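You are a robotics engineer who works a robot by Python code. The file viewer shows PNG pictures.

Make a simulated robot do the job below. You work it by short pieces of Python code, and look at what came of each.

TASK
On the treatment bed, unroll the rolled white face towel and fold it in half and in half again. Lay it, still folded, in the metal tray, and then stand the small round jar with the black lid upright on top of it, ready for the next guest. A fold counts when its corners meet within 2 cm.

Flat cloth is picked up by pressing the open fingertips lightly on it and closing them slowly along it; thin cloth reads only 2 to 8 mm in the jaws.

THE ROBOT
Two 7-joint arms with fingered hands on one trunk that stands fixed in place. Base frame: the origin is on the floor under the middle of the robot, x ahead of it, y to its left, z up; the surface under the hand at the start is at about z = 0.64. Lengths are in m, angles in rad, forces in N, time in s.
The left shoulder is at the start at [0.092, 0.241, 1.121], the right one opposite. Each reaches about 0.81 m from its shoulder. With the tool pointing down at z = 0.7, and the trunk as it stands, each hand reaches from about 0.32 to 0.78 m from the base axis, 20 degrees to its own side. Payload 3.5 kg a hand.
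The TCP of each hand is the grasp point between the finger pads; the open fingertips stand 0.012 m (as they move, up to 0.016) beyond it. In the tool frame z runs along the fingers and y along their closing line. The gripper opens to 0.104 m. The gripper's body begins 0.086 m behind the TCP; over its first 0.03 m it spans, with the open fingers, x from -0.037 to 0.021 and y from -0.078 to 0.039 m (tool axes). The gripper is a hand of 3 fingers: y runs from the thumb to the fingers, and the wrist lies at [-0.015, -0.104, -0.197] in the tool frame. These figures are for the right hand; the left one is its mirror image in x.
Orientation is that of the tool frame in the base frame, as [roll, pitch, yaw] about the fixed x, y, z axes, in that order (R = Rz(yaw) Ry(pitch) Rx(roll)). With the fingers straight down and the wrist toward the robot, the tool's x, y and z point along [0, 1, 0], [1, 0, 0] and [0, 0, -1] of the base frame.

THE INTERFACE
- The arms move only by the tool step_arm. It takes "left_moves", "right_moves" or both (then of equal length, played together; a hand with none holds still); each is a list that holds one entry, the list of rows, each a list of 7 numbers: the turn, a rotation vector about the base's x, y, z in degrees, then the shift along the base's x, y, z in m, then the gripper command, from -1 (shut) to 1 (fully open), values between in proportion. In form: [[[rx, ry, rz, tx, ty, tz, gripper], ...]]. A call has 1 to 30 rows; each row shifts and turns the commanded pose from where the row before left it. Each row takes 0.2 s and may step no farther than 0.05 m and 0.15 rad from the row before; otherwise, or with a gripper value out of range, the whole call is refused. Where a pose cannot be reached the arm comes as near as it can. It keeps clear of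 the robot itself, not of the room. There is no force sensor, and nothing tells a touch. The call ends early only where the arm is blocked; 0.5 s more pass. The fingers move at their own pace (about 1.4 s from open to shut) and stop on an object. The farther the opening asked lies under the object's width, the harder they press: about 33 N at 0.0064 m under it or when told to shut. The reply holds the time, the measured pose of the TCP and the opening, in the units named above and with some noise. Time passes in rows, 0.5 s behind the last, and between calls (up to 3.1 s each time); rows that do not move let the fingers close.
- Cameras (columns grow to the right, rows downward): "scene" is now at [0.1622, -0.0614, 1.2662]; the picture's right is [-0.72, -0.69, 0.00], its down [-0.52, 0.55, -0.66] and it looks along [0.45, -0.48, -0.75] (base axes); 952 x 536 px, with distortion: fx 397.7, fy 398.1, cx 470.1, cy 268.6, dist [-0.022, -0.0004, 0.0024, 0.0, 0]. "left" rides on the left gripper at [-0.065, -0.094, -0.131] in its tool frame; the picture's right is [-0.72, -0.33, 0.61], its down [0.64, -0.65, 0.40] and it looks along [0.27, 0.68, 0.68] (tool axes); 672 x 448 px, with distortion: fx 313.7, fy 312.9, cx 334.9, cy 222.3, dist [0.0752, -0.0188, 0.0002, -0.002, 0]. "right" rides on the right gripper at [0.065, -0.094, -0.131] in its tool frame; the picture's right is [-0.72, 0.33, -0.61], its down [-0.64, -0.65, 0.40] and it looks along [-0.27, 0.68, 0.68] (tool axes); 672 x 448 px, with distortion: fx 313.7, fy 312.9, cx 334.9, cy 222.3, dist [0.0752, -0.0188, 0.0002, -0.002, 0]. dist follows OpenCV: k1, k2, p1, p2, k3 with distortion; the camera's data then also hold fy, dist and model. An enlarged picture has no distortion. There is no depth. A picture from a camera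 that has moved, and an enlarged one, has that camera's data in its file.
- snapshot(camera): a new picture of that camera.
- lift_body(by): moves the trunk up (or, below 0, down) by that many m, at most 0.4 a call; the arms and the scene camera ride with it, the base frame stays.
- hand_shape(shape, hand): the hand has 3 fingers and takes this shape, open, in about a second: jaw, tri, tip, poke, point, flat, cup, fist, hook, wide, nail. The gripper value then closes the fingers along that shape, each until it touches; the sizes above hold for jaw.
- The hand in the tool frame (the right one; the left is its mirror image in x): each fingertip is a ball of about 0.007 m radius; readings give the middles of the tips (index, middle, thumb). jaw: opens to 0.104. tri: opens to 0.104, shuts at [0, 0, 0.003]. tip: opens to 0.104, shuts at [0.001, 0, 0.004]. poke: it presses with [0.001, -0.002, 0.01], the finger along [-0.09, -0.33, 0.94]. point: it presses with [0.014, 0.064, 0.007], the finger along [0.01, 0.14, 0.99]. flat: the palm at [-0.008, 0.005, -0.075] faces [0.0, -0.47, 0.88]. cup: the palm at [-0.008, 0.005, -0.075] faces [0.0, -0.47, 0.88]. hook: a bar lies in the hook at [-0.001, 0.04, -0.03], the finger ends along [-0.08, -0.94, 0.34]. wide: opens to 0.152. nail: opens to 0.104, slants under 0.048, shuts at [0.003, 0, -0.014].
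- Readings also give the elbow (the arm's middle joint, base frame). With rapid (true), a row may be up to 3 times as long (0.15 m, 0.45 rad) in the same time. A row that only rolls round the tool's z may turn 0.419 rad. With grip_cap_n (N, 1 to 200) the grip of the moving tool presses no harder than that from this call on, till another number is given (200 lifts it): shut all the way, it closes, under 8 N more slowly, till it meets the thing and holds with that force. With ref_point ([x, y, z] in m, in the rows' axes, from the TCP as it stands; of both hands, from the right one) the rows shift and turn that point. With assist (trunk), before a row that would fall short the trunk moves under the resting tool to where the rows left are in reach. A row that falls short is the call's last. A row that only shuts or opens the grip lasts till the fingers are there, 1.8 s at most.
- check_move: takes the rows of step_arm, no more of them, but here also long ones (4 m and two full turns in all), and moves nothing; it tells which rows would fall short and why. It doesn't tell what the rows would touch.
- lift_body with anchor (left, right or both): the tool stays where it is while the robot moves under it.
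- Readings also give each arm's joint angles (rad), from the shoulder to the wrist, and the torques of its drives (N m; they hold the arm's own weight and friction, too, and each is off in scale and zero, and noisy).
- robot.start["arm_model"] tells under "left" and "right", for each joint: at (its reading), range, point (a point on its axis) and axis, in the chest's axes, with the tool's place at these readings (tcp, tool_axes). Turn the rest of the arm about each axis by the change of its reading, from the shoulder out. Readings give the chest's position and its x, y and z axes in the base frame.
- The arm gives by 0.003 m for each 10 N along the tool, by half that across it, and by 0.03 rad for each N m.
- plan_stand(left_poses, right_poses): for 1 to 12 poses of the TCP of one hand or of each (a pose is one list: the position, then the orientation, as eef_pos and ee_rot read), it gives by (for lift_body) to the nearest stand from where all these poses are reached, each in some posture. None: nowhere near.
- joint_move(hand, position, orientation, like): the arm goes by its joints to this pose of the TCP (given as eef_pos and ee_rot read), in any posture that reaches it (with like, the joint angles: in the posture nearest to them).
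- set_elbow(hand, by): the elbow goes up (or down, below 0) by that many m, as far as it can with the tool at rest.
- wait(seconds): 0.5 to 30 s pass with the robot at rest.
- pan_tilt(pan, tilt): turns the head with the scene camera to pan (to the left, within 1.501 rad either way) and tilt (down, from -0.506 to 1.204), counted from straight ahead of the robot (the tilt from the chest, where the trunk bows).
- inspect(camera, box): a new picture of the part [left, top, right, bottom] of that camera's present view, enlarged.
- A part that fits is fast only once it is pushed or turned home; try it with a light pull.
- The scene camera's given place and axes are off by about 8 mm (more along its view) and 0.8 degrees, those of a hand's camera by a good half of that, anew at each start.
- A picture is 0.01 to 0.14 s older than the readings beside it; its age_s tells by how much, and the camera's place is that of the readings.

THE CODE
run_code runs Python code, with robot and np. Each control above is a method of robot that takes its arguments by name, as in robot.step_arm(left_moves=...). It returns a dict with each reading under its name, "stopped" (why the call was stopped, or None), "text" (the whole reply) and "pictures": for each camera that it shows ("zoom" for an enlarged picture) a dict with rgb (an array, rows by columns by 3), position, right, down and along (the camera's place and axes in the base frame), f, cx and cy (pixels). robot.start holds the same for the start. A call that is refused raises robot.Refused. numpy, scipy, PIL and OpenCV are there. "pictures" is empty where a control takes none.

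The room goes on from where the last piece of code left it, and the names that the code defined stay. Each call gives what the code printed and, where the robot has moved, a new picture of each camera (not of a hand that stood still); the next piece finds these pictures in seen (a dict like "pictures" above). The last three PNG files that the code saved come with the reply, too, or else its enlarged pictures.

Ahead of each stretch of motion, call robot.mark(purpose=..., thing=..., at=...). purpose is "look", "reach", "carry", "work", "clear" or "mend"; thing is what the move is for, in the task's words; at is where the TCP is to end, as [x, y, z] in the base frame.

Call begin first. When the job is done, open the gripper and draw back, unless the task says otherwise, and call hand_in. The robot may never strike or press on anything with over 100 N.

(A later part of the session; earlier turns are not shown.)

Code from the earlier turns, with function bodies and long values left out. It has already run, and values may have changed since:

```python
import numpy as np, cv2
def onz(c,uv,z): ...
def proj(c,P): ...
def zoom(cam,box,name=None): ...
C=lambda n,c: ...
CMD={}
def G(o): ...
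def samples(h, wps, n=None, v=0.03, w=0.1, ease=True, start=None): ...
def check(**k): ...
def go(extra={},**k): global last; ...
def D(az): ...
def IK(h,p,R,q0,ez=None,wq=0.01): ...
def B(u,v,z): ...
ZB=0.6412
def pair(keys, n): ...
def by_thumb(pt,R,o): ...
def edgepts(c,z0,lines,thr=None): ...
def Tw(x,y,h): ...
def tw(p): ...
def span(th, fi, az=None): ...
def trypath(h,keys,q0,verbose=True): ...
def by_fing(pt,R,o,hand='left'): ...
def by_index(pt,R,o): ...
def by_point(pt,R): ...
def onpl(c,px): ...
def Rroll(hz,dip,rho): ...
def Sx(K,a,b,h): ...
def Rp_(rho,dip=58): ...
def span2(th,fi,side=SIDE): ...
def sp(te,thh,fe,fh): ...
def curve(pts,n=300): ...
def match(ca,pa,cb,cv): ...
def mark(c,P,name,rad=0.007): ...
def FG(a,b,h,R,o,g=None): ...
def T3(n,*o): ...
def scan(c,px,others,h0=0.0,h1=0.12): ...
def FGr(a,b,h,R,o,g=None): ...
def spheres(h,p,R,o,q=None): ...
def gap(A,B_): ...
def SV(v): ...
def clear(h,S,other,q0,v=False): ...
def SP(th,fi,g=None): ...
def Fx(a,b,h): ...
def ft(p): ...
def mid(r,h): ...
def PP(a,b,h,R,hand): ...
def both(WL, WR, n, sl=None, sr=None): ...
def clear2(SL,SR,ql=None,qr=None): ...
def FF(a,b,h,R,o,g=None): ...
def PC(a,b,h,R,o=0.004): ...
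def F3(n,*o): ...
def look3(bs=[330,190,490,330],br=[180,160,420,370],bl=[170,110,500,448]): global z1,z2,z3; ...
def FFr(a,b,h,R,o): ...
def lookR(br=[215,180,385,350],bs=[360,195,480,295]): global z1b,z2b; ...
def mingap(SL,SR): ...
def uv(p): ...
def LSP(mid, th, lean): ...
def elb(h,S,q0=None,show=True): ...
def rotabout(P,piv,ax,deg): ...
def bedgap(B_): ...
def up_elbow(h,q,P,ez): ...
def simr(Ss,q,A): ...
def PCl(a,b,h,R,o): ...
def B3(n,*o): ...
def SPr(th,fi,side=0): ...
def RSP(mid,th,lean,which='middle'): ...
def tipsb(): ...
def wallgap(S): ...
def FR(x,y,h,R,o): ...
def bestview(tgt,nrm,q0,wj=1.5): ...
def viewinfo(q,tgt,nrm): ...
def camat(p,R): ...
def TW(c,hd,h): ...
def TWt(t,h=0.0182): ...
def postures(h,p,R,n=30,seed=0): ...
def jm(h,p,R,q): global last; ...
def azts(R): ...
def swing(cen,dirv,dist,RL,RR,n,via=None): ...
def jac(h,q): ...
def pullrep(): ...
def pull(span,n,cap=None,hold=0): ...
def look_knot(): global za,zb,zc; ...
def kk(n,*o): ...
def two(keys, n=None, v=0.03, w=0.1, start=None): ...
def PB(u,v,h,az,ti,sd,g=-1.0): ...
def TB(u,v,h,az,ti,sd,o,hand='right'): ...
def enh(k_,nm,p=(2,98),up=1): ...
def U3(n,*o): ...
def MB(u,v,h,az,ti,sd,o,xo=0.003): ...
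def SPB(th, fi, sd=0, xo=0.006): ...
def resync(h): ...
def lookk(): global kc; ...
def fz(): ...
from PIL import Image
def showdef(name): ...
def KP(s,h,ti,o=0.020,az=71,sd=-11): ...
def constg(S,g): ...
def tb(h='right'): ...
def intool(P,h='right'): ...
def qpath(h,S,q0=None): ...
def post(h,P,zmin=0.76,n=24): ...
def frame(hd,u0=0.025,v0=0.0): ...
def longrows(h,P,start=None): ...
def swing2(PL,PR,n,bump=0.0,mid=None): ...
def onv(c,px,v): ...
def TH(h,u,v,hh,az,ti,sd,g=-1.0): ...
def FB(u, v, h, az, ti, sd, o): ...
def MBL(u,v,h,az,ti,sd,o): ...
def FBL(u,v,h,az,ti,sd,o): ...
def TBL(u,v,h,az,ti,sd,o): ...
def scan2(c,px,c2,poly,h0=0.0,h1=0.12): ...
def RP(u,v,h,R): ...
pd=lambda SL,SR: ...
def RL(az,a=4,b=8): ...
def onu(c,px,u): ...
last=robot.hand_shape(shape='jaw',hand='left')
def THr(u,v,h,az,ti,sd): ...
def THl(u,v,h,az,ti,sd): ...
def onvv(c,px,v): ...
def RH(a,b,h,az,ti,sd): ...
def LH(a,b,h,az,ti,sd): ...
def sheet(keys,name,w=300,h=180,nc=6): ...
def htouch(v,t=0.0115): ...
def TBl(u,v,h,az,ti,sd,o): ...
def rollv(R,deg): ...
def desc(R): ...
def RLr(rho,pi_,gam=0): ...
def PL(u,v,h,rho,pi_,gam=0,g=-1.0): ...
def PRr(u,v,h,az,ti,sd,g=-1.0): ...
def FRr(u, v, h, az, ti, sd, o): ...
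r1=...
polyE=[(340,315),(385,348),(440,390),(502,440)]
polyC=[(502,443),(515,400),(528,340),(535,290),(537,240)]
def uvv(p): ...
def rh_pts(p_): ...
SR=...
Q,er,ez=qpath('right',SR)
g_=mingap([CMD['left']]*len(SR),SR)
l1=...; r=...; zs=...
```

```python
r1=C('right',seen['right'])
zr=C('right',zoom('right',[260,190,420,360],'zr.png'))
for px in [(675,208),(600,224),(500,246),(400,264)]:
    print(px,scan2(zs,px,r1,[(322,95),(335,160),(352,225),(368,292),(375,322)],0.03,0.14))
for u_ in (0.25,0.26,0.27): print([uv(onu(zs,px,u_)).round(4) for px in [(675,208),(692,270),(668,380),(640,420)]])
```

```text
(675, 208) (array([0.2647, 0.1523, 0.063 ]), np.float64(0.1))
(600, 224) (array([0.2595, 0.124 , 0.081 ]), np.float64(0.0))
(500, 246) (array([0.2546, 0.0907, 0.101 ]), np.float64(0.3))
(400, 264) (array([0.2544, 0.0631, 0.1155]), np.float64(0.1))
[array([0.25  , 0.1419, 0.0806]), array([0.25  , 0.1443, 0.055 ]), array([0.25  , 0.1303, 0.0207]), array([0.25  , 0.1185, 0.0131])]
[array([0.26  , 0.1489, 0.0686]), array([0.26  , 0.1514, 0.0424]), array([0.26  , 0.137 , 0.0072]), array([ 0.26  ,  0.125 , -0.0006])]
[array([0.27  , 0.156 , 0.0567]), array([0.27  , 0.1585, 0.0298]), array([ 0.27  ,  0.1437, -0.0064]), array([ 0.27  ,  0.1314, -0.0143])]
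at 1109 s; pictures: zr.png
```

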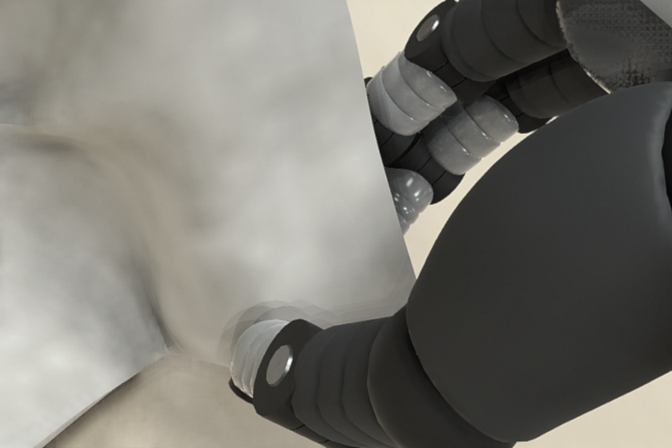

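```python
p_,R_,g_=CMD['right']
robot.mark(purpose='reach',thing='white face towel (far corner, second fold)',at=list(map(float,p_)))
r=go(right=[(p_,R_,-1.0)]*2,extra=dict(grip_cap_n=8))
tb('right')
zs=C('scene',zoom('scene',[330,180,430,270],'zs.png'))
print(pd([CMD['left']],[CMD['right']]),uv(p_+R_@np.array([0,0,0.004])))
KL=[PL(0.208,0.013,0.136,80,20,2),PL(0.178,-0.002,0.152,90,15,0),PL(0.14,-0.008,0.138,98,15,0),PL(0.105,-0.012,0.108,106,15,0),PL(0.077,-0.014,0.072,114,15,0),PL(0.062,-0.014,0.040,120,15,0)]
KR=[PRr(0.216,0.113,0.111,56,12,-10),PRr(0.176,0.102,0.150,48,14,-20),PRr(0.137,0.096,0.137,45,19,-20),PRr(0.102,0.092,0.106,43,25,-20),PRr(0.074,0.09,0.07,41,30,-20),PRr(0.059,0.09,0.036,40,34,-20)]
SL,SR=two(list(zip(KL,KR)),v=0.014,w=0.09)
print(len(SL),pd(SL,SR))
r=check(left=SL,right=SR)
Q,er,ez=qpath('right',SR);print(er,ez,Q[::4].round(2));print(qpath('left',SL)[1:]);mingap(SL,SR)
```

```text
right pos [0.665  0.1008 0.7057] err mm [-2.5  1.  -0.8] rot err [ 0.2 -0.  -0.2] open 0.0024 
   q [1.625, 0.051, -1.632, 0.909, 1.749, -0.532, -0.45] tau [16.11, -1.83, 5.38, 0.78, 0.24, 0.6, 0.05] elbow [0.4237, -0.2281, 0.9403]
t 1110.2 stopped None chest [0.1115, 0.0002, 1.0274] []
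[array([0.2598, 0.1101, 0.0625]), array([0.2627, 0.1268, 0.061 ]), array([0.2425, 0.1219, 0.0585])]
[0.107] [0.2528 0.1213 0.0614]
26 [0.107, 0.107, 0.106, 0.105, 0.104, 0.104, 0.104, 0.103, 0.103, 0.104, 0.104, 0.104, 0.104, 0.104, 0.104, 0.104, 0.104, 0.104, 0.104, 0.104, 0.104, 0.104, 0.104, 0.104, 0.104, 0.104]
every row is in reach
left fingertips at the last pose, as now bent (base frame): [[0.431, 0.054, 0.673], [0.429, 0.046, 0.687], [0.442, 0.063, 0.685]]
right fingertips at the last pose, as now bent (base frame): [[0.511, -0.009, 0.677], [0.518, -0.024, 0.682], [0.503, -0.023, 0.67]]
4.64900825058845e-06 0.8650066250241888 [[ 1.64  0.05 -1.64  0.92  1.74 -0.53 -0.43]
 [ 1.76  0.17 -1.77  1.29  1.17 -0.51  0.31]
 [ 1.78  0.26 -1.68  1.66  0.66 -0.89  0.79]
 [ 1.74  0.32 -1.69  1.94  0.38 -1.17  1.03]
 [ 1.59  0.43 -1.76  2.12  0.05 -1.27  1.2 ]
 [ 1.43  0.49 -1.86  2.16 -0.29 -1.31  1.33]
 [ 1.33  0.51 -1.92  2.1  -0.51 -1.31  1.44]]
(np.float64(3.5661791258466414e-07), np.float64(0.7800281304500988))
gap 0.059 jar 0.065
at 1111 s; pictures: scene, right, zs.png
```

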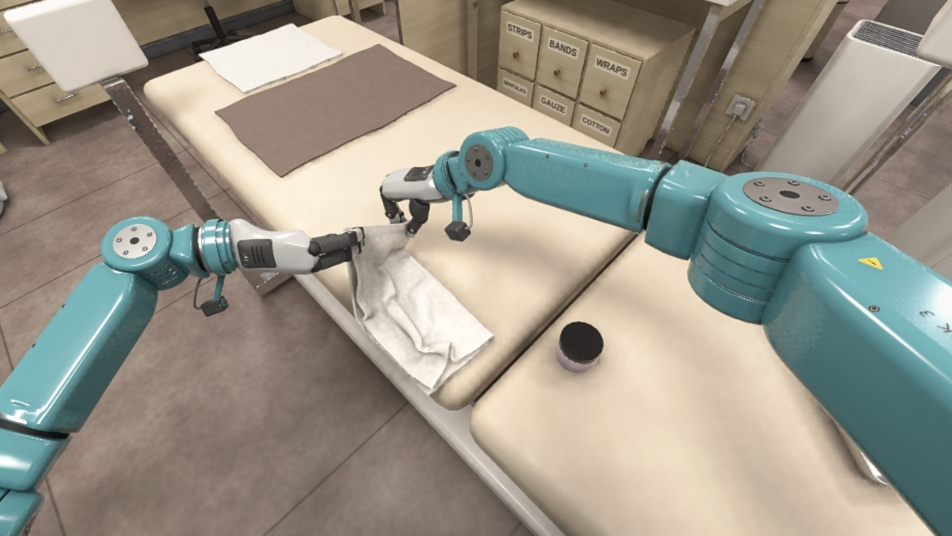

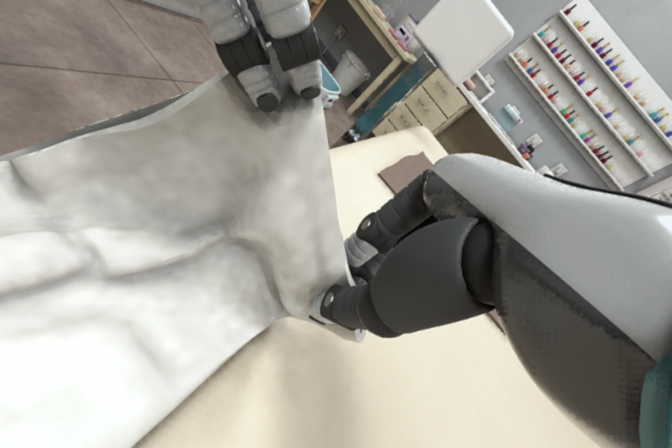

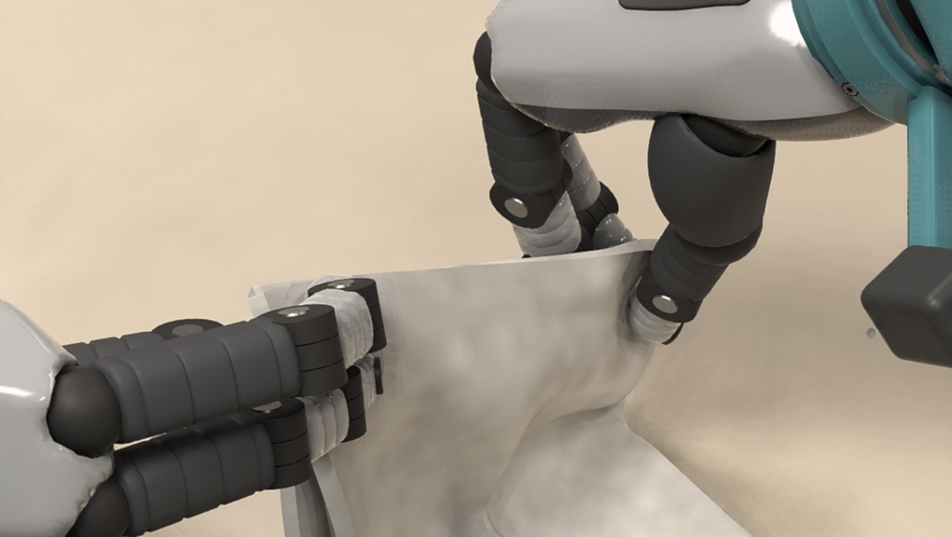

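```python
SL,SR=two(list(zip(KL[:2],KR[:2])),v=0.011,w=0.06)
print(len(SL),pd(SL,SR))
robot.mark(purpose='work',thing='white face towel (second fold)',at=list(map(float,SL[-1][0])))
r=go(left=SL,right=SR,extra=dict(grip_cap_n=8))
tb('right');tb('left')
zs=C('scene',zoom('scene',[320,200,540,410],'zs.png'))
```

```text
14 [0.107, 0.106, 0.106, 0.105, 0.104, 0.104, 0.104, 0.103, 0.103, 0.104, 0.104, 0.104, 0.104, 0.104]
left pos [0.526  0.134  0.7965] err mm [ 1.6 -1.1  2.3] rot err [0.1 0.3 0.4] open 0.0086 
   q [0.534, 0.73, -0.265, 1.915, 1.958, -1.094, -2.527] tau [6.77, 4.92, 5.23, 3.14, 0.93, 0.41, -0.34] elbow [0.2061, 0.436, 0.805]
right pos [0.598  0.0579 0.7937] err mm [-1.  -1.1 -1.1] rot err [ 0.1  0.  -0. ] open 0.0 
   q [1.878, 0.25, -1.785, 1.812, 0.538, -1.045, 1.033] tau [14.31, -0.91, 6.73, -0.35, -0.53, 0.16, 0.02] elbow [0.4288, -0.2904, 1.0143]
t 1114.3 stopped None chest [0.1114, 0.0002, 1.0277] []
[array([0.1802, 0.0957, 0.1468]), array([0.1789, 0.1124, 0.151 ]), array([0.1637, 0.103 , 0.1466])]
[array([ 0.1674, -0.0013,  0.1487]), array([0.1694, 0.002 , 0.1652]), array([ 0.1856, -0.0044,  0.1527])]
at 1115 s; pictures: scene, right, left, zs.png
```

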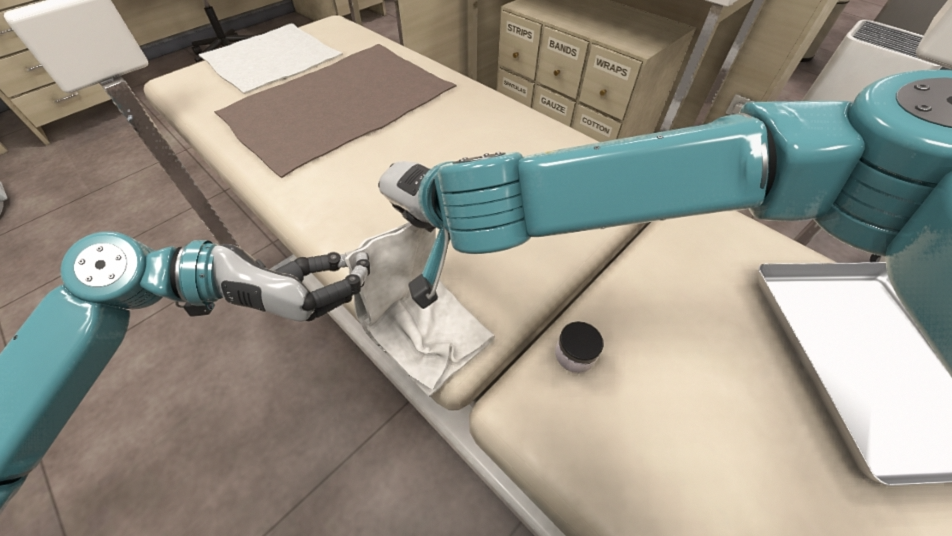

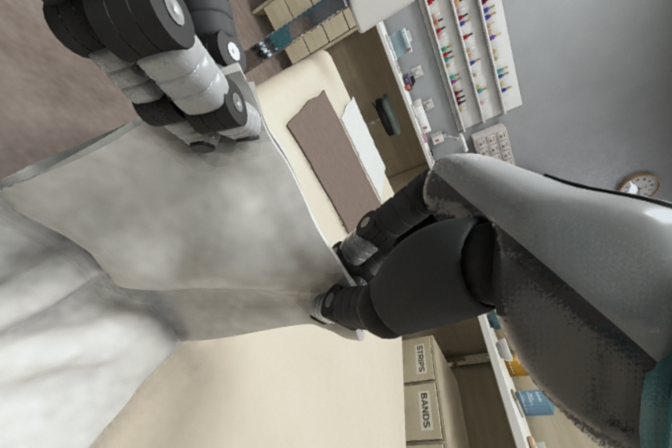

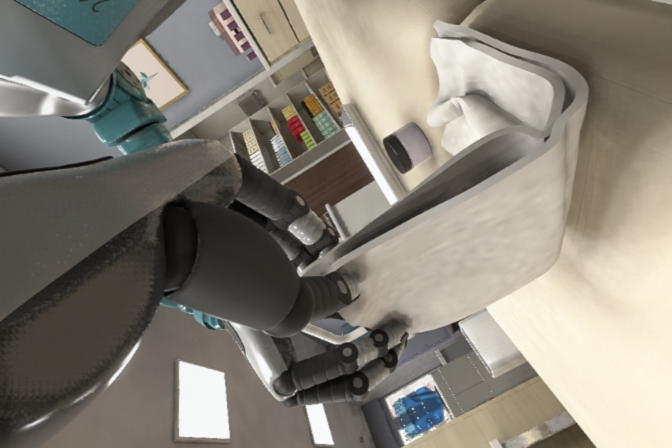

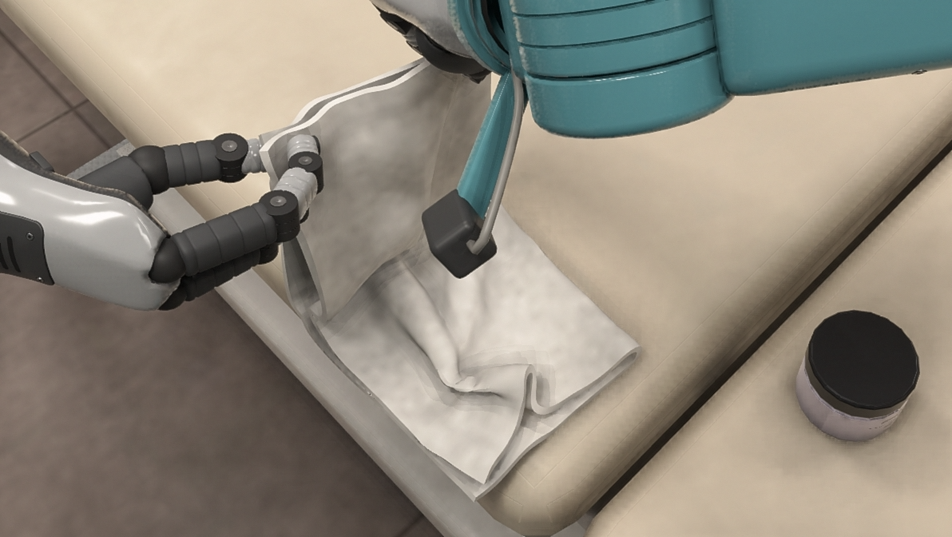

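```python
r1=C('right',seen['right']);l1=C('left',seen['left'])
print('K2',uv(onz(zs,(477,498),ZB+0.0075)).round(4),'K4',uv(onz(zs,(486,484),ZB+0.0107)).round(4),'creR',uv(onz(zs,(639,349),ZB+0.013)).round(4))
for px in [(438,22),(500,42),(560,62),(585,85),(580,110),(555,135),(500,165),(400,225)]: print('hem',px,uv(onvv(l1,px,-0.02)).round(4),uv(onvv(l1,px,-0.01)).round(4))
for px in [(562,245),(552,268),(500,295),(440,328)]: print('far',px,uv(onvv(l1,px,0.115)).round(4))
for px in [(180,340),(150,375),(240,333)]: print('far r',px,uv(onvv(r1,px,0.115)).round(4),uv(onz(r1,px,ZB+0.015)).round(4))
zl=C('left',zoom('left',[400,0,640,200],'zl.png'))
```

```text
K2 [ 0.0425 -0.0227  0.0075] K4 [ 0.0435 -0.0151  0.0107] creR [0.0369 0.0976 0.013 ]
hem (438, 22) [ 0.0378 -0.02    0.0004] [ 0.0188 -0.01   -0.0095]
hem (500, 42) [ 0.1014 -0.02   -0.003 ] [ 0.0874 -0.01   -0.0132]
hem (560, 62) [ 0.1446 -0.02   -0.0045] [ 0.1342 -0.01   -0.0148]
hem (585, 85) [ 0.1671 -0.02    0.0024] [ 0.1585 -0.01   -0.0073]
hem (580, 110) [ 0.1785 -0.02    0.0152] [ 0.1708 -0.01    0.0064]
hem (555, 135) [ 0.1836 -0.02    0.0314] [ 0.1762 -0.01    0.0239]
hem (500, 165) [ 0.1825 -0.02    0.0574] [ 0.1751 -0.01    0.052 ]
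hem (400, 225) [ 0.1831 -0.02    0.1111] [ 0.1757 -0.01    0.11  ]
far (562, 245) [0.1771 0.115  0.006 ]
far (552, 268) [0.1884 0.115  0.0241]
far (500, 295) [0.1881 0.115  0.0662]
far (440, 328) [0.1884 0.115  0.1181]
far r (180, 340) [0.1799 0.115  0.0138] [0.1792 0.1143 0.015 ]
far r (150, 375) [0.155  0.115  0.0052] [0.1505 0.1097 0.015 ]
far r (240, 333) [0.1719 0.115  0.0748] [0.2183 0.1619 0.015 ]
at 1115 s; pictures: zl.png
```

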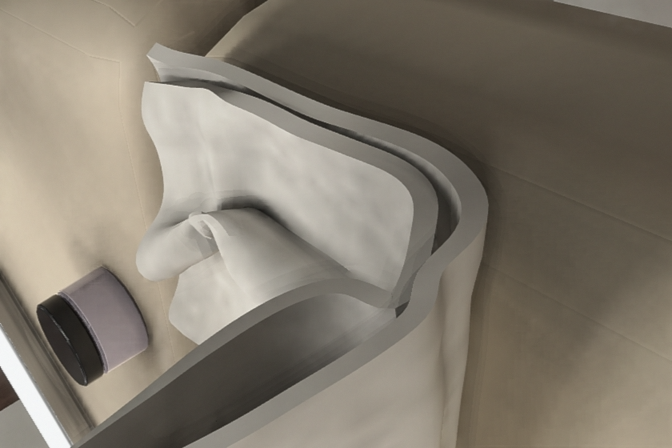

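```python
SL,SR=two(list(zip(KL[2:5],KR[2:5])),v=0.012,w=0.06)
print(len(SL),pd(SL,SR))
robot.mark(purpose='work',thing='white face towel (second fold)',at=list(map(float,SL[-1][0])))
r=go(left=SL,right=SR,extra=dict(grip_cap_n=8))
tb('right');tb('left')
zs=C('scene',zoom('scene',[340,240,520,420],'zs.png'))
```

```text
14 [0.104, 0.104, 0.104, 0.104, 0.104, 0.104, 0.104, 0.104, 0.104, 0.104, 0.104, 0.104, 0.104, 0.104]
left pos [0.4463 0.0683 0.716 ] err mm [ 0.7 -2.5  1.8] rot err [-0.1  0.2  0.3] open 0.0086 
   q [0.353, 0.726, -0.483, 2.176, 1.445, -0.932, -2.621] tau [4.51, 4.59, 4.41, 4.32, 0.63, 0.55, -0.28] elbow [0.1646, 0.4305, 0.7886]
right pos [ 0.5181 -0.0065  0.7148] err mm [-0.7 -0.   0.3] rot err [0.1 0.2 0. ] open 0.0 
   q [1.543, 0.456, -1.983, 2.161, -0.272, -1.354, 1.45] tau [11.04, -0.59, 5.3, 2.22, -0.71, -0.12, 0.02] elbow [0.3925, -0.3504, 0.9145]
t 1118.4 stopped None chest [0.1118, 0.0002, 1.0268] []
[array([0.0802, 0.0839, 0.07  ]), array([0.0769, 0.1006, 0.0743]), array([0.0643, 0.0892, 0.0659])]
[array([ 0.0678, -0.0159,  0.0647]), array([ 0.063 , -0.0109,  0.0803]), array([ 0.0832, -0.0148,  0.0751])]
at 1118 s; pictures: scene, right, left, zs.png
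```

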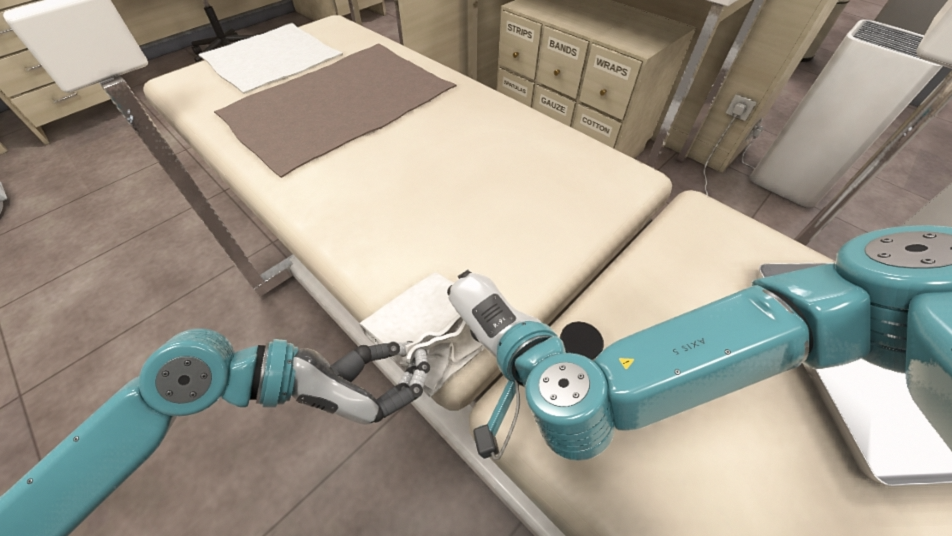

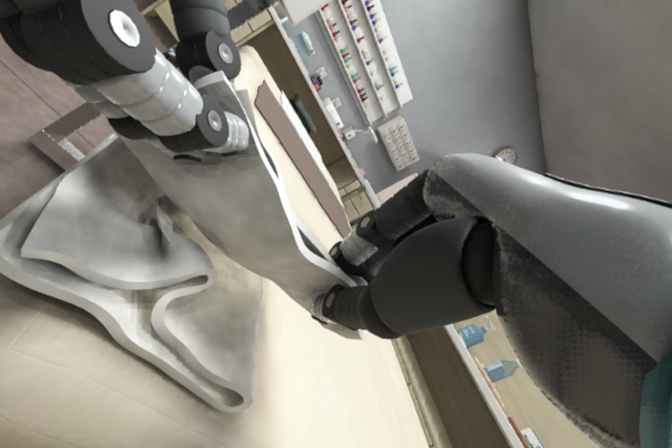

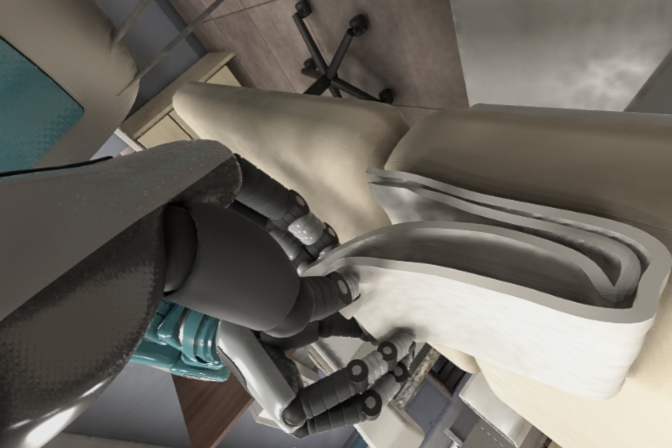

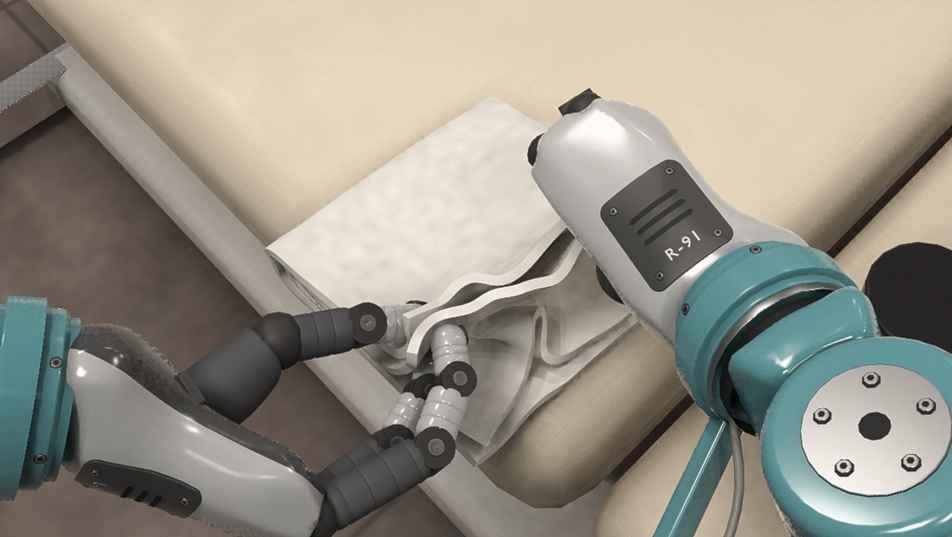

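```python
r1=C('right',seen['right']);l1=C('left',seen['left'])
zl=C('left',zoom('left',[280,130,672,390],'zl.png'))
zs2=C('scene',zoom('scene',[400,325,470,400],'zs2.png'))
print('K2',uv(onz(zs,(477,464),ZB+0.0075)).round(4),'K4',uv(onz(zs,(488,446),ZB+0.0107)).round(4),'creR',uv(onz(zs,(637,318),ZB+0.013)).round(4))
U3('K2',(zs,(477,464)),(l1,(369,170)));U3('K4',(zs,(488,446)),(l1,(370,182)))
U3('near crease top',(zs,(267,248)),(l1,(650,312)))
U3('far crease top',(zs,(492,97)),(l1,(610,398)))
pts_=[uv(onvv(l1,px,-0.022)) for px in [(369,170),(450,187),(520,205),(600,220),(645,238),(663,262),(652,295),(635,313),(590,312),(520,287),(450,272),(360,261),(330,268)]]
print(np.round(pts_,4));print(np.linalg.norm(np.diff(pts_,axis=0),axis=1).sum())
```

```text
K2 [ 0.0418 -0.0232  0.0075] K4 [ 0.0432 -0.0149  0.0107] creR [0.0364 0.0761 0.013 ]
K2 [ 0.0424 -0.0228  0.0058] [0.0, 0.0]
K4 [ 0.0431 -0.0151  0.0099] [0.0005, 0.0005]
near crease top [ 0.1855 -0.0249  0.0262] [0.0007, 0.0007]
far crease top [0.1806 0.1177 0.0157] [0.0004, 0.0004]
[[ 0.0414 -0.022   0.0053]
 [ 0.1    -0.022   0.0004]
 [ 0.1346 -0.022  -0.0005]
 [ 0.1614 -0.022  -0.0036]
 [ 0.1746 -0.022  -0.0011]
 [ 0.1814 -0.022   0.0059]
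 [ 0.1833 -0.022   0.0185]
 [ 0.1822 -0.022   0.0265]
 [ 0.1735 -0.022   0.0324]
 [ 0.1534 -0.022   0.0349]
 [ 0.1286 -0.022   0.0425]
 [ 0.0865 -0.022   0.0603]
 [ 0.0737 -0.022   0.0727]]
0.28458003580136515
at 1118 s; pictures: zl.png, zs2.png
```

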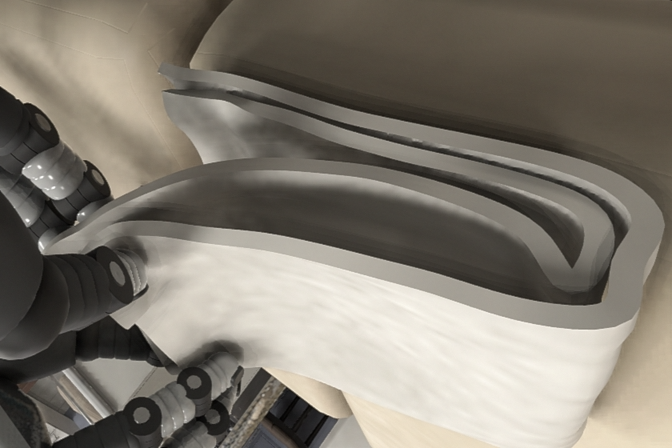

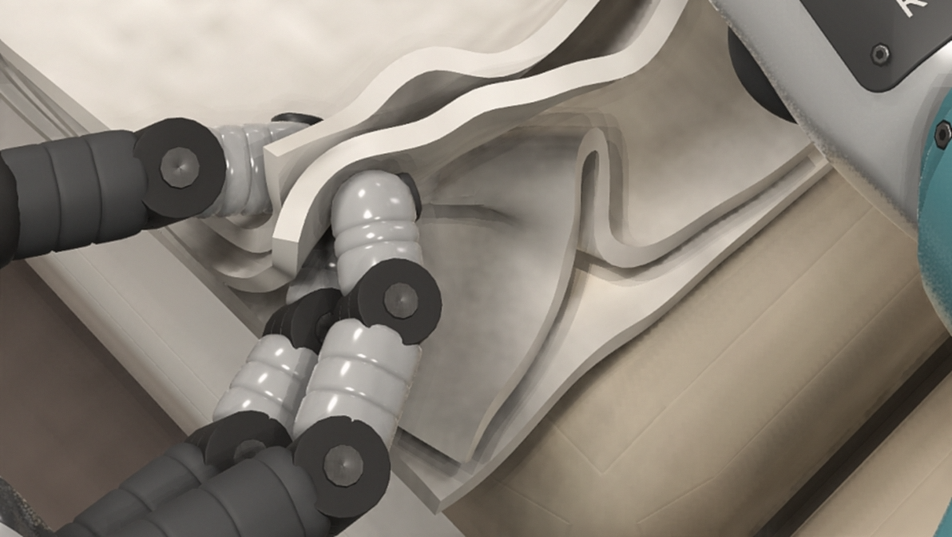

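```python
zr=C('right',zoom('right',[150,40,300,170],'zr.png'))
for hh_ in (0.08,0.085,0.09,0.095):
    a_=onz(zs2,(270,153),ZB+hh_);b_=onz(zs2,(286,241),ZB+hh_)
    print(hh_,uv(a_).round(4),np.ravel(proj(zr,a_)).round(),uv(b_).round(4),np.ravel(proj(zr,b_)).round())
```

```text
0.08 [ 0.0851 -0.0152  0.08  ] [329. 231.] [ 0.0708 -0.0241  0.08  ] [255. 189.]
0.085 [ 0.0828 -0.0164  0.085 ] [356. 205.] [ 0.0687 -0.0252  0.085 ] [285. 158.]
0.09 [ 0.0805 -0.0176  0.09  ] [385. 176.] [ 0.0665 -0.0263  0.09  ] [317. 124.]
0.095 [ 0.0781 -0.0188  0.095 ] [415. 147.] [ 0.0643 -0.0273  0.095 ] [350.  89.]
at 1118 s; pictures: zr.png
```

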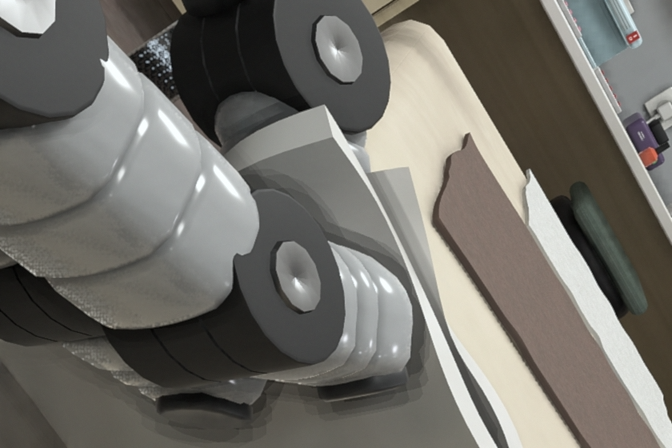

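```python
KL=[PL(0.066,-0.0115,0.052,120,14,0),PL(0.0625,-0.0105,0.036,126,13,0)]
KR=[PRr(0.064,0.092,0.052,41,33,-20),PRr(0.060,0.093,0.036,40,36,-20)]
SL,SR=two(list(zip(KL,KR)),v=0.008,w=0.05)
print(len(SL),pd(SL,SR))
r=check(left=SL,right=SR);print(qpath('left',SL)[0][-1].round(2));g_=mingap(SL,SR)
if 'every row' in r['text'] and g_>0.015:
    robot.mark(purpose='work',thing='white face towel (second fold)',at=list(map(float,SL[-1][0])))
    r=go(left=SL,right=SR,extra=dict(grip_cap_n=8))
    tb('right');tb('left')
    zs=C('scene',zoom('scene',[340,250,520,420],'zs.png'))
    zl=C('left',zoom('left',[280,170,672,430],'zl.png'))
```

```text
7 [0.104, 0.104, 0.104, 0.104, 0.104, 0.104, 0.104]
every row is in reach
left fingertips at the last pose, as now bent (base frame): [[0.436, 0.053, 0.668], [0.432, 0.044, 0.683], [0.445, 0.061, 0.681]]
right fingertips at the last pose, as now bent (base frame): [[0.513, -0.01, 0.677], [0.523, -0.025, 0.682], [0.507, -0.025, 0.671]]
[ 0.33  0.7  -0.58  2.16  1.23 -0.89 -2.74]
gap 0.064 jar 0.062
left pos [0.4395 0.0567 0.6797] err mm [ 1.4 -1.3  1.6] rot err [-0.2  0.3  0. ] open 0.0086 
   q [0.333, 0.696, -0.585, 2.162, 1.229, -0.888, -2.728] tau [4.82, 3.28, 3.98, 4.2, 0.51, 0.61, -0.37] elbow [0.1562, 0.4202, 0.7814]
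right pos [ 0.5103 -0.0189  0.6795] err mm [-0.7 -0.1 -0.7] rot err [ 0.1  0.1 -0.3] open 0.0 
   q [1.417, 0.478, -2.056, 2.082, -0.548, -1.365, 1.576] tau [9.72, -0.03, 4.79, 2.62, -0.88, -0.19, 0.09] elbow [0.3753, -0.3585, 0.881]
t 1120.1 stopped None chest [0.1129, 0.0003, 1.0255] []
[array([0.0663, 0.0872, 0.0356]), array([0.0622, 0.1037, 0.0397]), array([0.0507, 0.0922, 0.0299])]
[array([ 0.0569, -0.0128,  0.027 ]), array([ 0.0488, -0.0086,  0.0415]), array([ 0.0699, -0.0112,  0.0403])]
at 1120 s; pictures: scene, right, left, zs.png, zl.png
```

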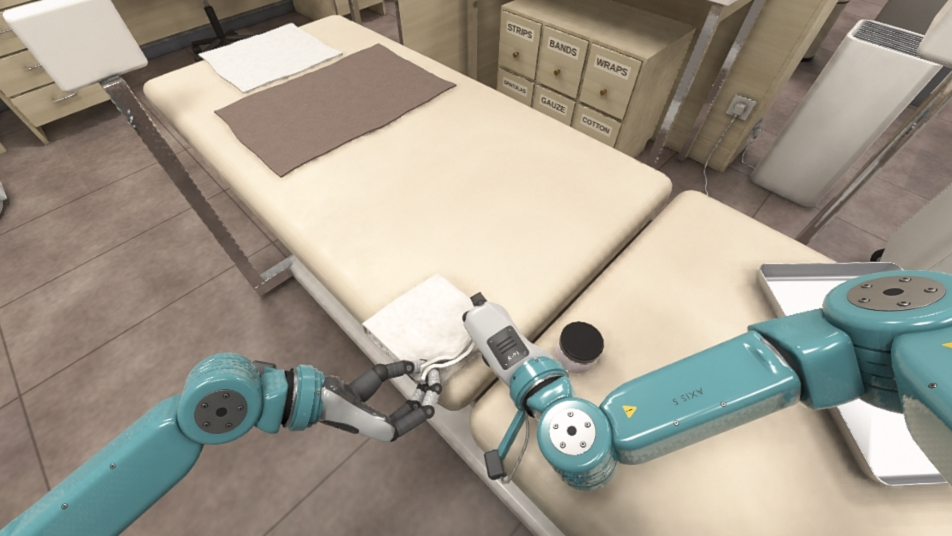

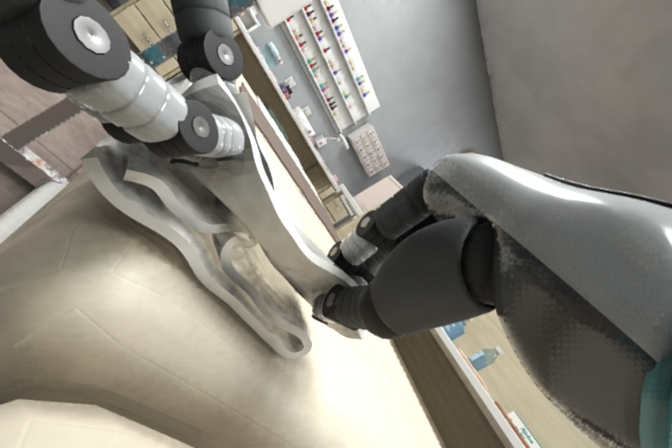

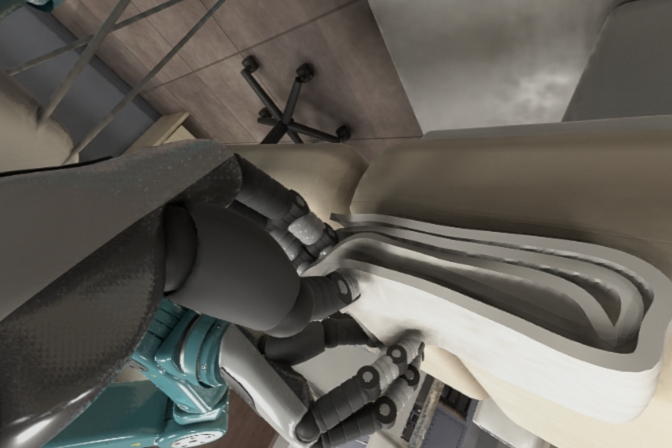

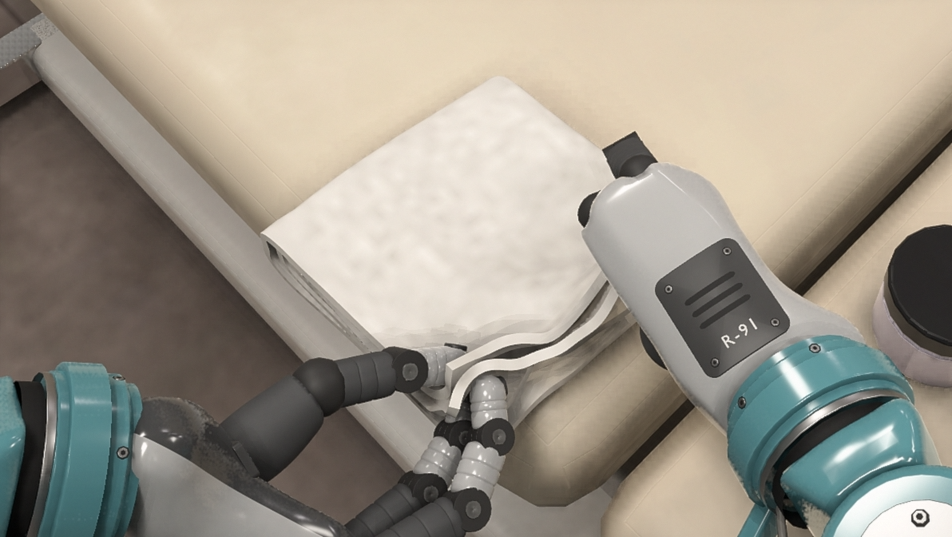

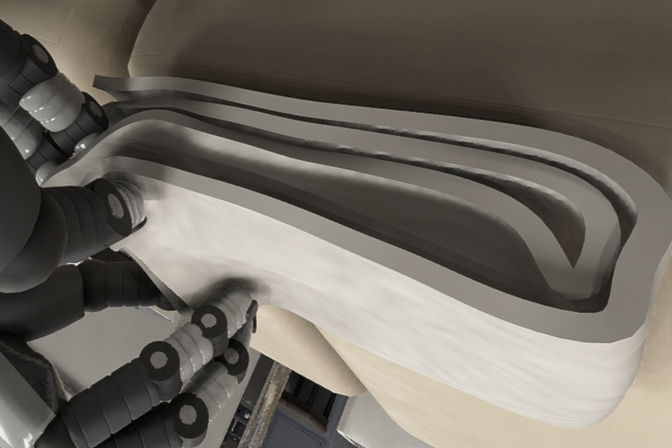

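```python
r1=C('right',seen['right']);l1=C('left',seen['left'])
U3('K2',(r1,(85,157)),(zl,(96,80)));U3('K4',(r1,(124,174)),(zl,(104,104)))
U3('near crease top',(zs,(261,234)),(zl,(628,335)))
def prof(c,pxs,v_):
    P=np.array([uv(onvv(c,px,v_)) for px in pxs]);print(P[:,[0,2]].round(3).tolist(),round(np.linalg.norm(np.diff(P,axis=0),axis=1).sum(),4));return P
prof(zl,[(96,80),(170,85),(250,95),(330,110),(450,122),(550,140),(610,165),(650,200),(648,240),(628,290),(610,325),(560,322),(470,290),(380,250),(280,210),(200,180),(130,162),(100,168)],-0.022)
prof(zl,[(520,225),(480,195),(400,178),(300,160),(220,135),(160,117),(120,128),(80,160),(45,183)],-0.022)
U3('creR',(r1,(308,345)),(zs,(640,318)))
for hh_ in (0.045,0.05,0.055): print(uv(onz(zs,(447,368),ZB+hh_)).round(4),uv(onz(zs,(450,410),ZB+hh_)).round(4))
print(uv(onz(r1,(306,347),ZB+0.008)).round(4))
```

```text
K2 [ 0.0433 -0.0247  0.0074] [0.0006, 0.0006]
K4 [ 0.0435 -0.0156  0.0114] [0.0004, 0.0004]
near crease top [ 0.1798 -0.0245  0.0328] [0.0009, 0.0009]
[[0.041, 0.007], [0.072, 0.003], [0.1, 0.002], [0.122, 0.002], [0.148, -0.0], [0.165, 0.0], [0.174, 0.003], [0.18, 0.009], [0.18, 0.016], [0.179, 0.025], [0.178, 0.032], [0.173, 0.034], [0.16, 0.034], [0.144, 0.032], [0.122, 0.031], [0.098, 0.03], [0.074, 0.031], [0.065, 0.036]] 0.2805
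[[0.164, 0.019], [0.157, 0.015], [0.143, 0.016], [0.121, 0.017], [0.097, 0.016], [0.075, 0.015], [0.063, 0.022], [0.056, 0.036], [0.048, 0.047]] 0.1335
creR [0.026  0.07   0.0228] [0.0068, 0.0068]
[ 0.0664 -0.0128  0.045 ] [ 0.0523 -0.0239  0.045 ]
[ 0.0644 -0.014   0.05  ] [ 0.0505 -0.0249  0.05  ]
[ 0.0624 -0.0151  0.055 ] [ 0.0487 -0.0259  0.055 ]
[0.0472 0.1079 0.008 ]
at 1120 s; pictures: none, as the robot has not moved
```

```python
S1L=samples('left',[PL(0.0625,-0.0105,0.037,128,13,0,G(0.020))],n=3,ease=False)
S1R=samples('right',[PRr(0.061,0.093,0.040,40,36,-20,G(0.020))],n=3,ease=False)
S2L=samples('left',[PL(0.052,-0.022,0.039,128,13,0,G(0.026)),PL(0.050,-0.045,0.042,124,14,0,G(0.030)),PL(0.075,-0.075,0.048,115,15,0,G(0.032))],n=9,start=S1L[-1])
S2R=samples('right',[PRr(0.040,0.090,0.046,40,36,-18,G(0.026)),PRr(0.018,0.078,0.062,38,36,-12,G(0.032)),PRr(0.005,0.045,0.085,34,36,-5,G(0.04))],n=9,start=S1R[-1])
SL=S1L+[S1L[-1]]+S2L;SR=S1R+[S1R[-1]]+S2R
r=check(left=SL,right=SR);print(qpath('left',SL)[0][-1].round(2),qpath('right',SR)[1:]);g_=mingap(SL,SR)
if 'every row' in r['text'] and g_>0.015:
    robot.mark(purpose='clear',thing='white face towel (second fold laid)',at=list(map(float,SL[-1][0])))
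    r=go(left=SL,right=SR,extra=dict(grip_cap_n=8))
    tb('right');tb('left')
    zs=C('scene',zoom('scene',[340,250,520,420],'zs.png'))
```

```text
every row is in reach
left fingertips at the last pose, as now bent (base frame): [[0.396, 0.105, 0.681], [0.396, 0.098, 0.697], [0.407, 0.115, 0.692]]
right fingertips at the last pose, as now bent (base frame): [[0.44, -0.017, 0.727], [0.45, -0.031, 0.728], [0.433, -0.03, 0.72]]
[ 0.11  0.9  -0.4   2.23  1.59 -0.8  -2.84] (np.float64(3.092575502497498e-07), np.float64(0.8826896647968374))
gap 0.062 jar 0.052
left pos [0.4016 0.1114 0.6916] err mm [ 1.2 -0.3  1.4] rot err [-0.1  0.2  0. ] open 0.0332 
   q [0.131, 0.915, -0.424, 2.227, 1.595, -0.785, -2.843] tau [2.78, 5.11, 4.62, 3.78, 0.75, 0.49, -0.36] elbow [0.1226, 0.4689, 0.8255]
right pos [ 0.4385 -0.0265  0.7292] err mm [-0.2 -0.8 -0.2] rot err [ 0.1 -0.1 -0.3] open 0.0401 
   q [1.424, 0.609, -2.07, 2.414, -0.56, -1.421, 1.621] tau [8.59, 0.32, 4.15, 3.09, -0.9, -0.04, 0.07] elbow [0.3602, -0.3943, 0.8908]
t 1123.2 stopped None chest [0.1124, -0.0006, 1.0275] []
[array([0.0274, 0.0447, 0.0998]), array([0.0229, 0.0609, 0.1013]), array([-0.0185,  0.04  ,  0.0689])]
[array([ 0.0577, -0.078 ,  0.0341]), array([ 0.0498, -0.0741,  0.0497]), array([ 0.0974, -0.0717,  0.0605])]
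at 1123 s; pictures: scene, right, left, zs.png
```

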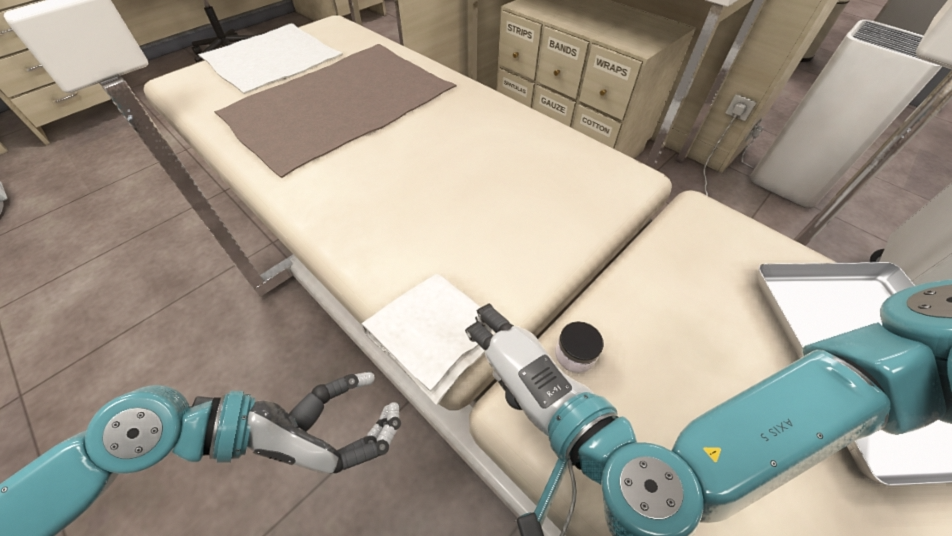

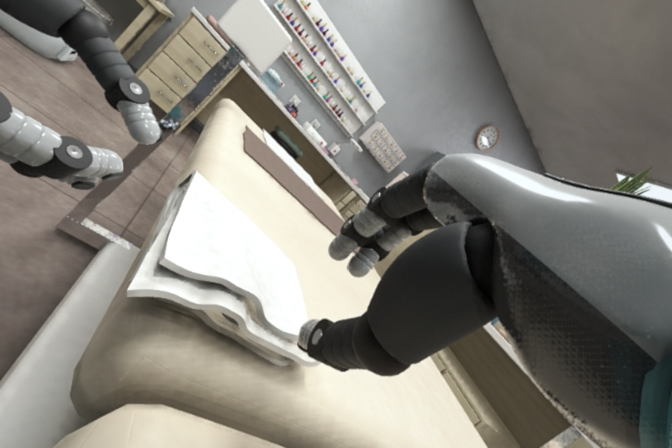

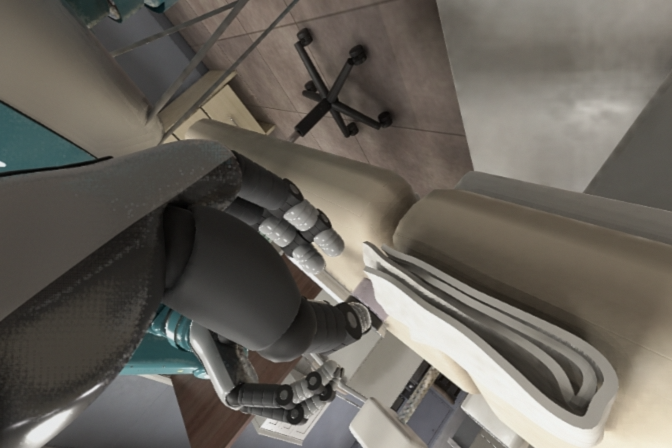

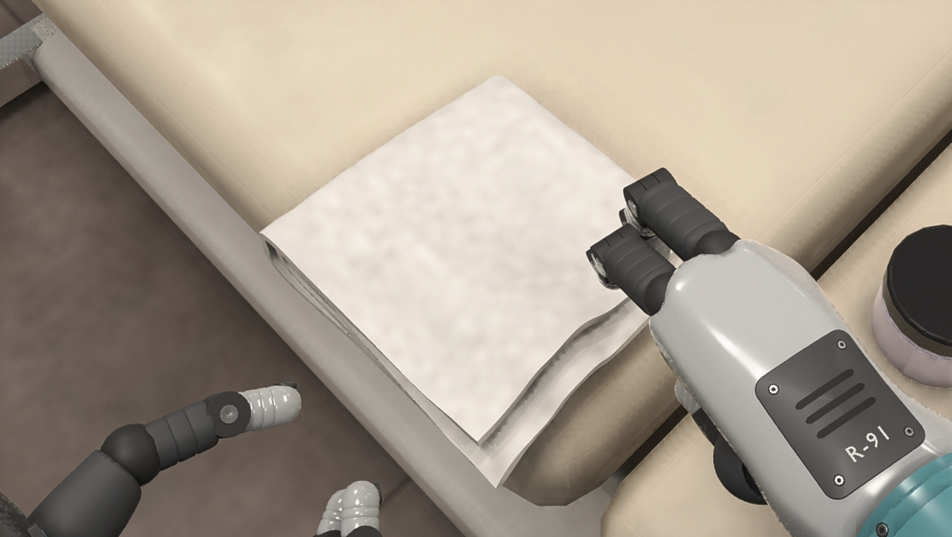

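```python
zs2=C('scene',zoom('scene',[405,340,485,410],'zs2.png'))
zr=C('right',zoom('right',[110,210,340,380],'zr.png'))
zl=C('left',zoom('left',[345,220,465,320],'zl.png'))
```

```text
at 1123 s; pictures: zs2.png, zr.png, zl.png
```

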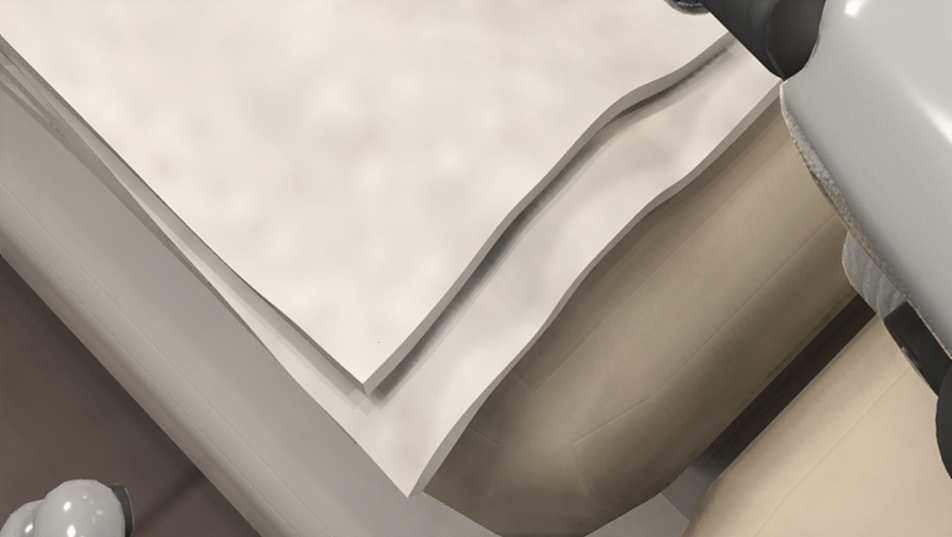

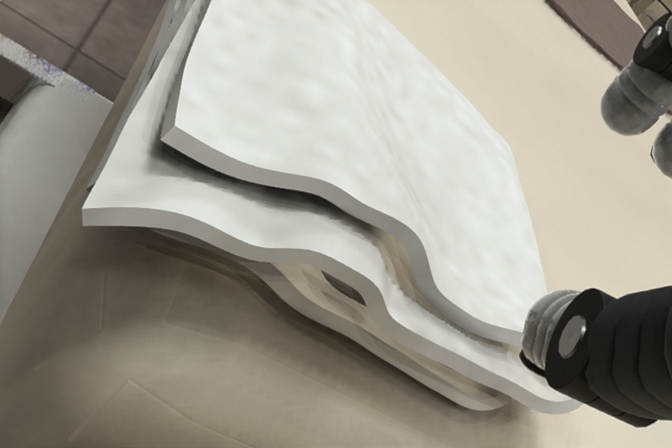

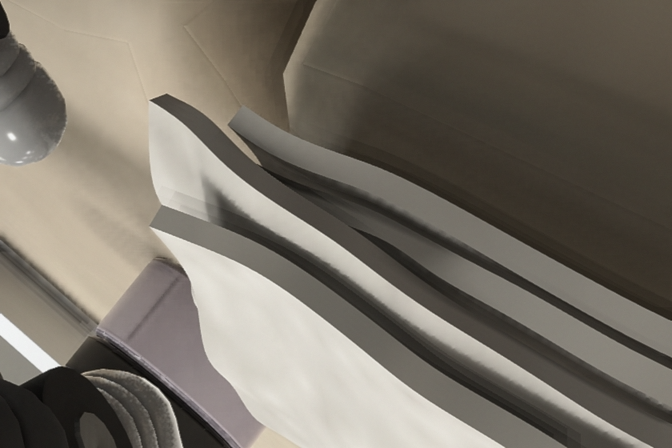

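```python
P1_=U3('K1',(zs2,(366,390)),(zr,(168,135)),(zl,(156,215)))
P3_=U3('K3',(zs2,(412,496)),(zr,(83,217)),(zl,(158,98)))
P2_=U3('K2',(zr,(87,188)),(zl,(236,116)))
print('K2 by plane',uv(onz(zl,(236,116),ZB+0.0074)).round(4))
U3('K1 sl',(zs2,(366,390)),(zl,(156,215)));U3('K3 sl',(zs2,(412,496)),(zl,(158,98)))
print(np.linalg.norm(P1_-P3_))
for px in [(580,405),(500,402)]: print(uv(onu(zr,px,0.036)).round(4))
```

```text
K1 [ 0.0408 -0.0221  0.0254] [0.0005, 0.0005, 0.0003]
K3 [ 0.0273 -0.0258  0.0082] [0.0005, 0.0004, 0.0003]
K2 [ 0.043  -0.0255  0.0037] [0.0007, 0.0007]
K2 by plane [ 0.0509 -0.0346  0.0074]
K1 sl [ 0.0405 -0.0218  0.0252] [0.0002, 0.0002]
K3 sl [ 0.0271 -0.0254  0.0079] [0.0002, 0.0002]
0.022181497556152695
[0.036  0.1204 0.0214]
[0.036  0.0981 0.0094]
at 1123 s; pictures: none, as the robot has not moved
```

```python
p3=[(83,217),(130,215),(170,222),(240,252),(310,260),(355,283),(375,310),(460,365),(540,408)]
for px in [(415,492),(450,438),(490,385),(540,330),(590,268),(645,212),(710,160),(770,95)]: print('inner',scan2(zs2,px,zr,p3,0,0.05))
p1=[(168,135),(230,165),(300,183),(335,190),(370,215),(410,240),(430,285),(480,330),(530,340)]
for px in [(370,388),(440,315),(510,218),(560,165),(612,110),(670,78),(725,42)]: print('outer',scan2(zs2,px,zr,p1,0,0.06))
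zl2=C('left',zoom('left',[345,220,645,440],'zl2.png'))
```

```text
inner (array([ 0.0263, -0.0253,  0.0105]), np.float64(0.3))
inner (array([ 0.027 , -0.0159,  0.016 ]), np.float64(0.4))
inner (array([ 0.0283, -0.005 ,  0.017 ]), np.float64(0.5))
inner (array([0.0283, 0.0071, 0.0195]), np.float64(0.7))
inner (array([0.0282, 0.0194, 0.025 ]), np.float64(0.5))
inner (array([0.0287, 0.0336, 0.024 ]), np.float64(0.6))
inner (array([0.028 , 0.0496, 0.021 ]), np.float64(0.8))
inner (array([0.0293, 0.0669, 0.019 ]), np.float64(0.6))
outer (array([ 0.0397, -0.0215,  0.0265]), np.float64(0.7))
outer (array([ 0.0394, -0.0053,  0.0295]), np.float64(0.7))
outer (array([0.0413, 0.0136, 0.035 ]), np.float64(0.3))
outer (array([0.0421, 0.0265, 0.0345]), np.float64(0.3))
outer (array([0.0429, 0.0402, 0.034 ]), np.float64(0.4))
outer (array([0.0422, 0.0543, 0.0265]), np.float64(0.4))
outer (array([0.0404, 0.0668, 0.025 ]), np.float64(0.2))
at 1123 s; pictures: zl2.png
```

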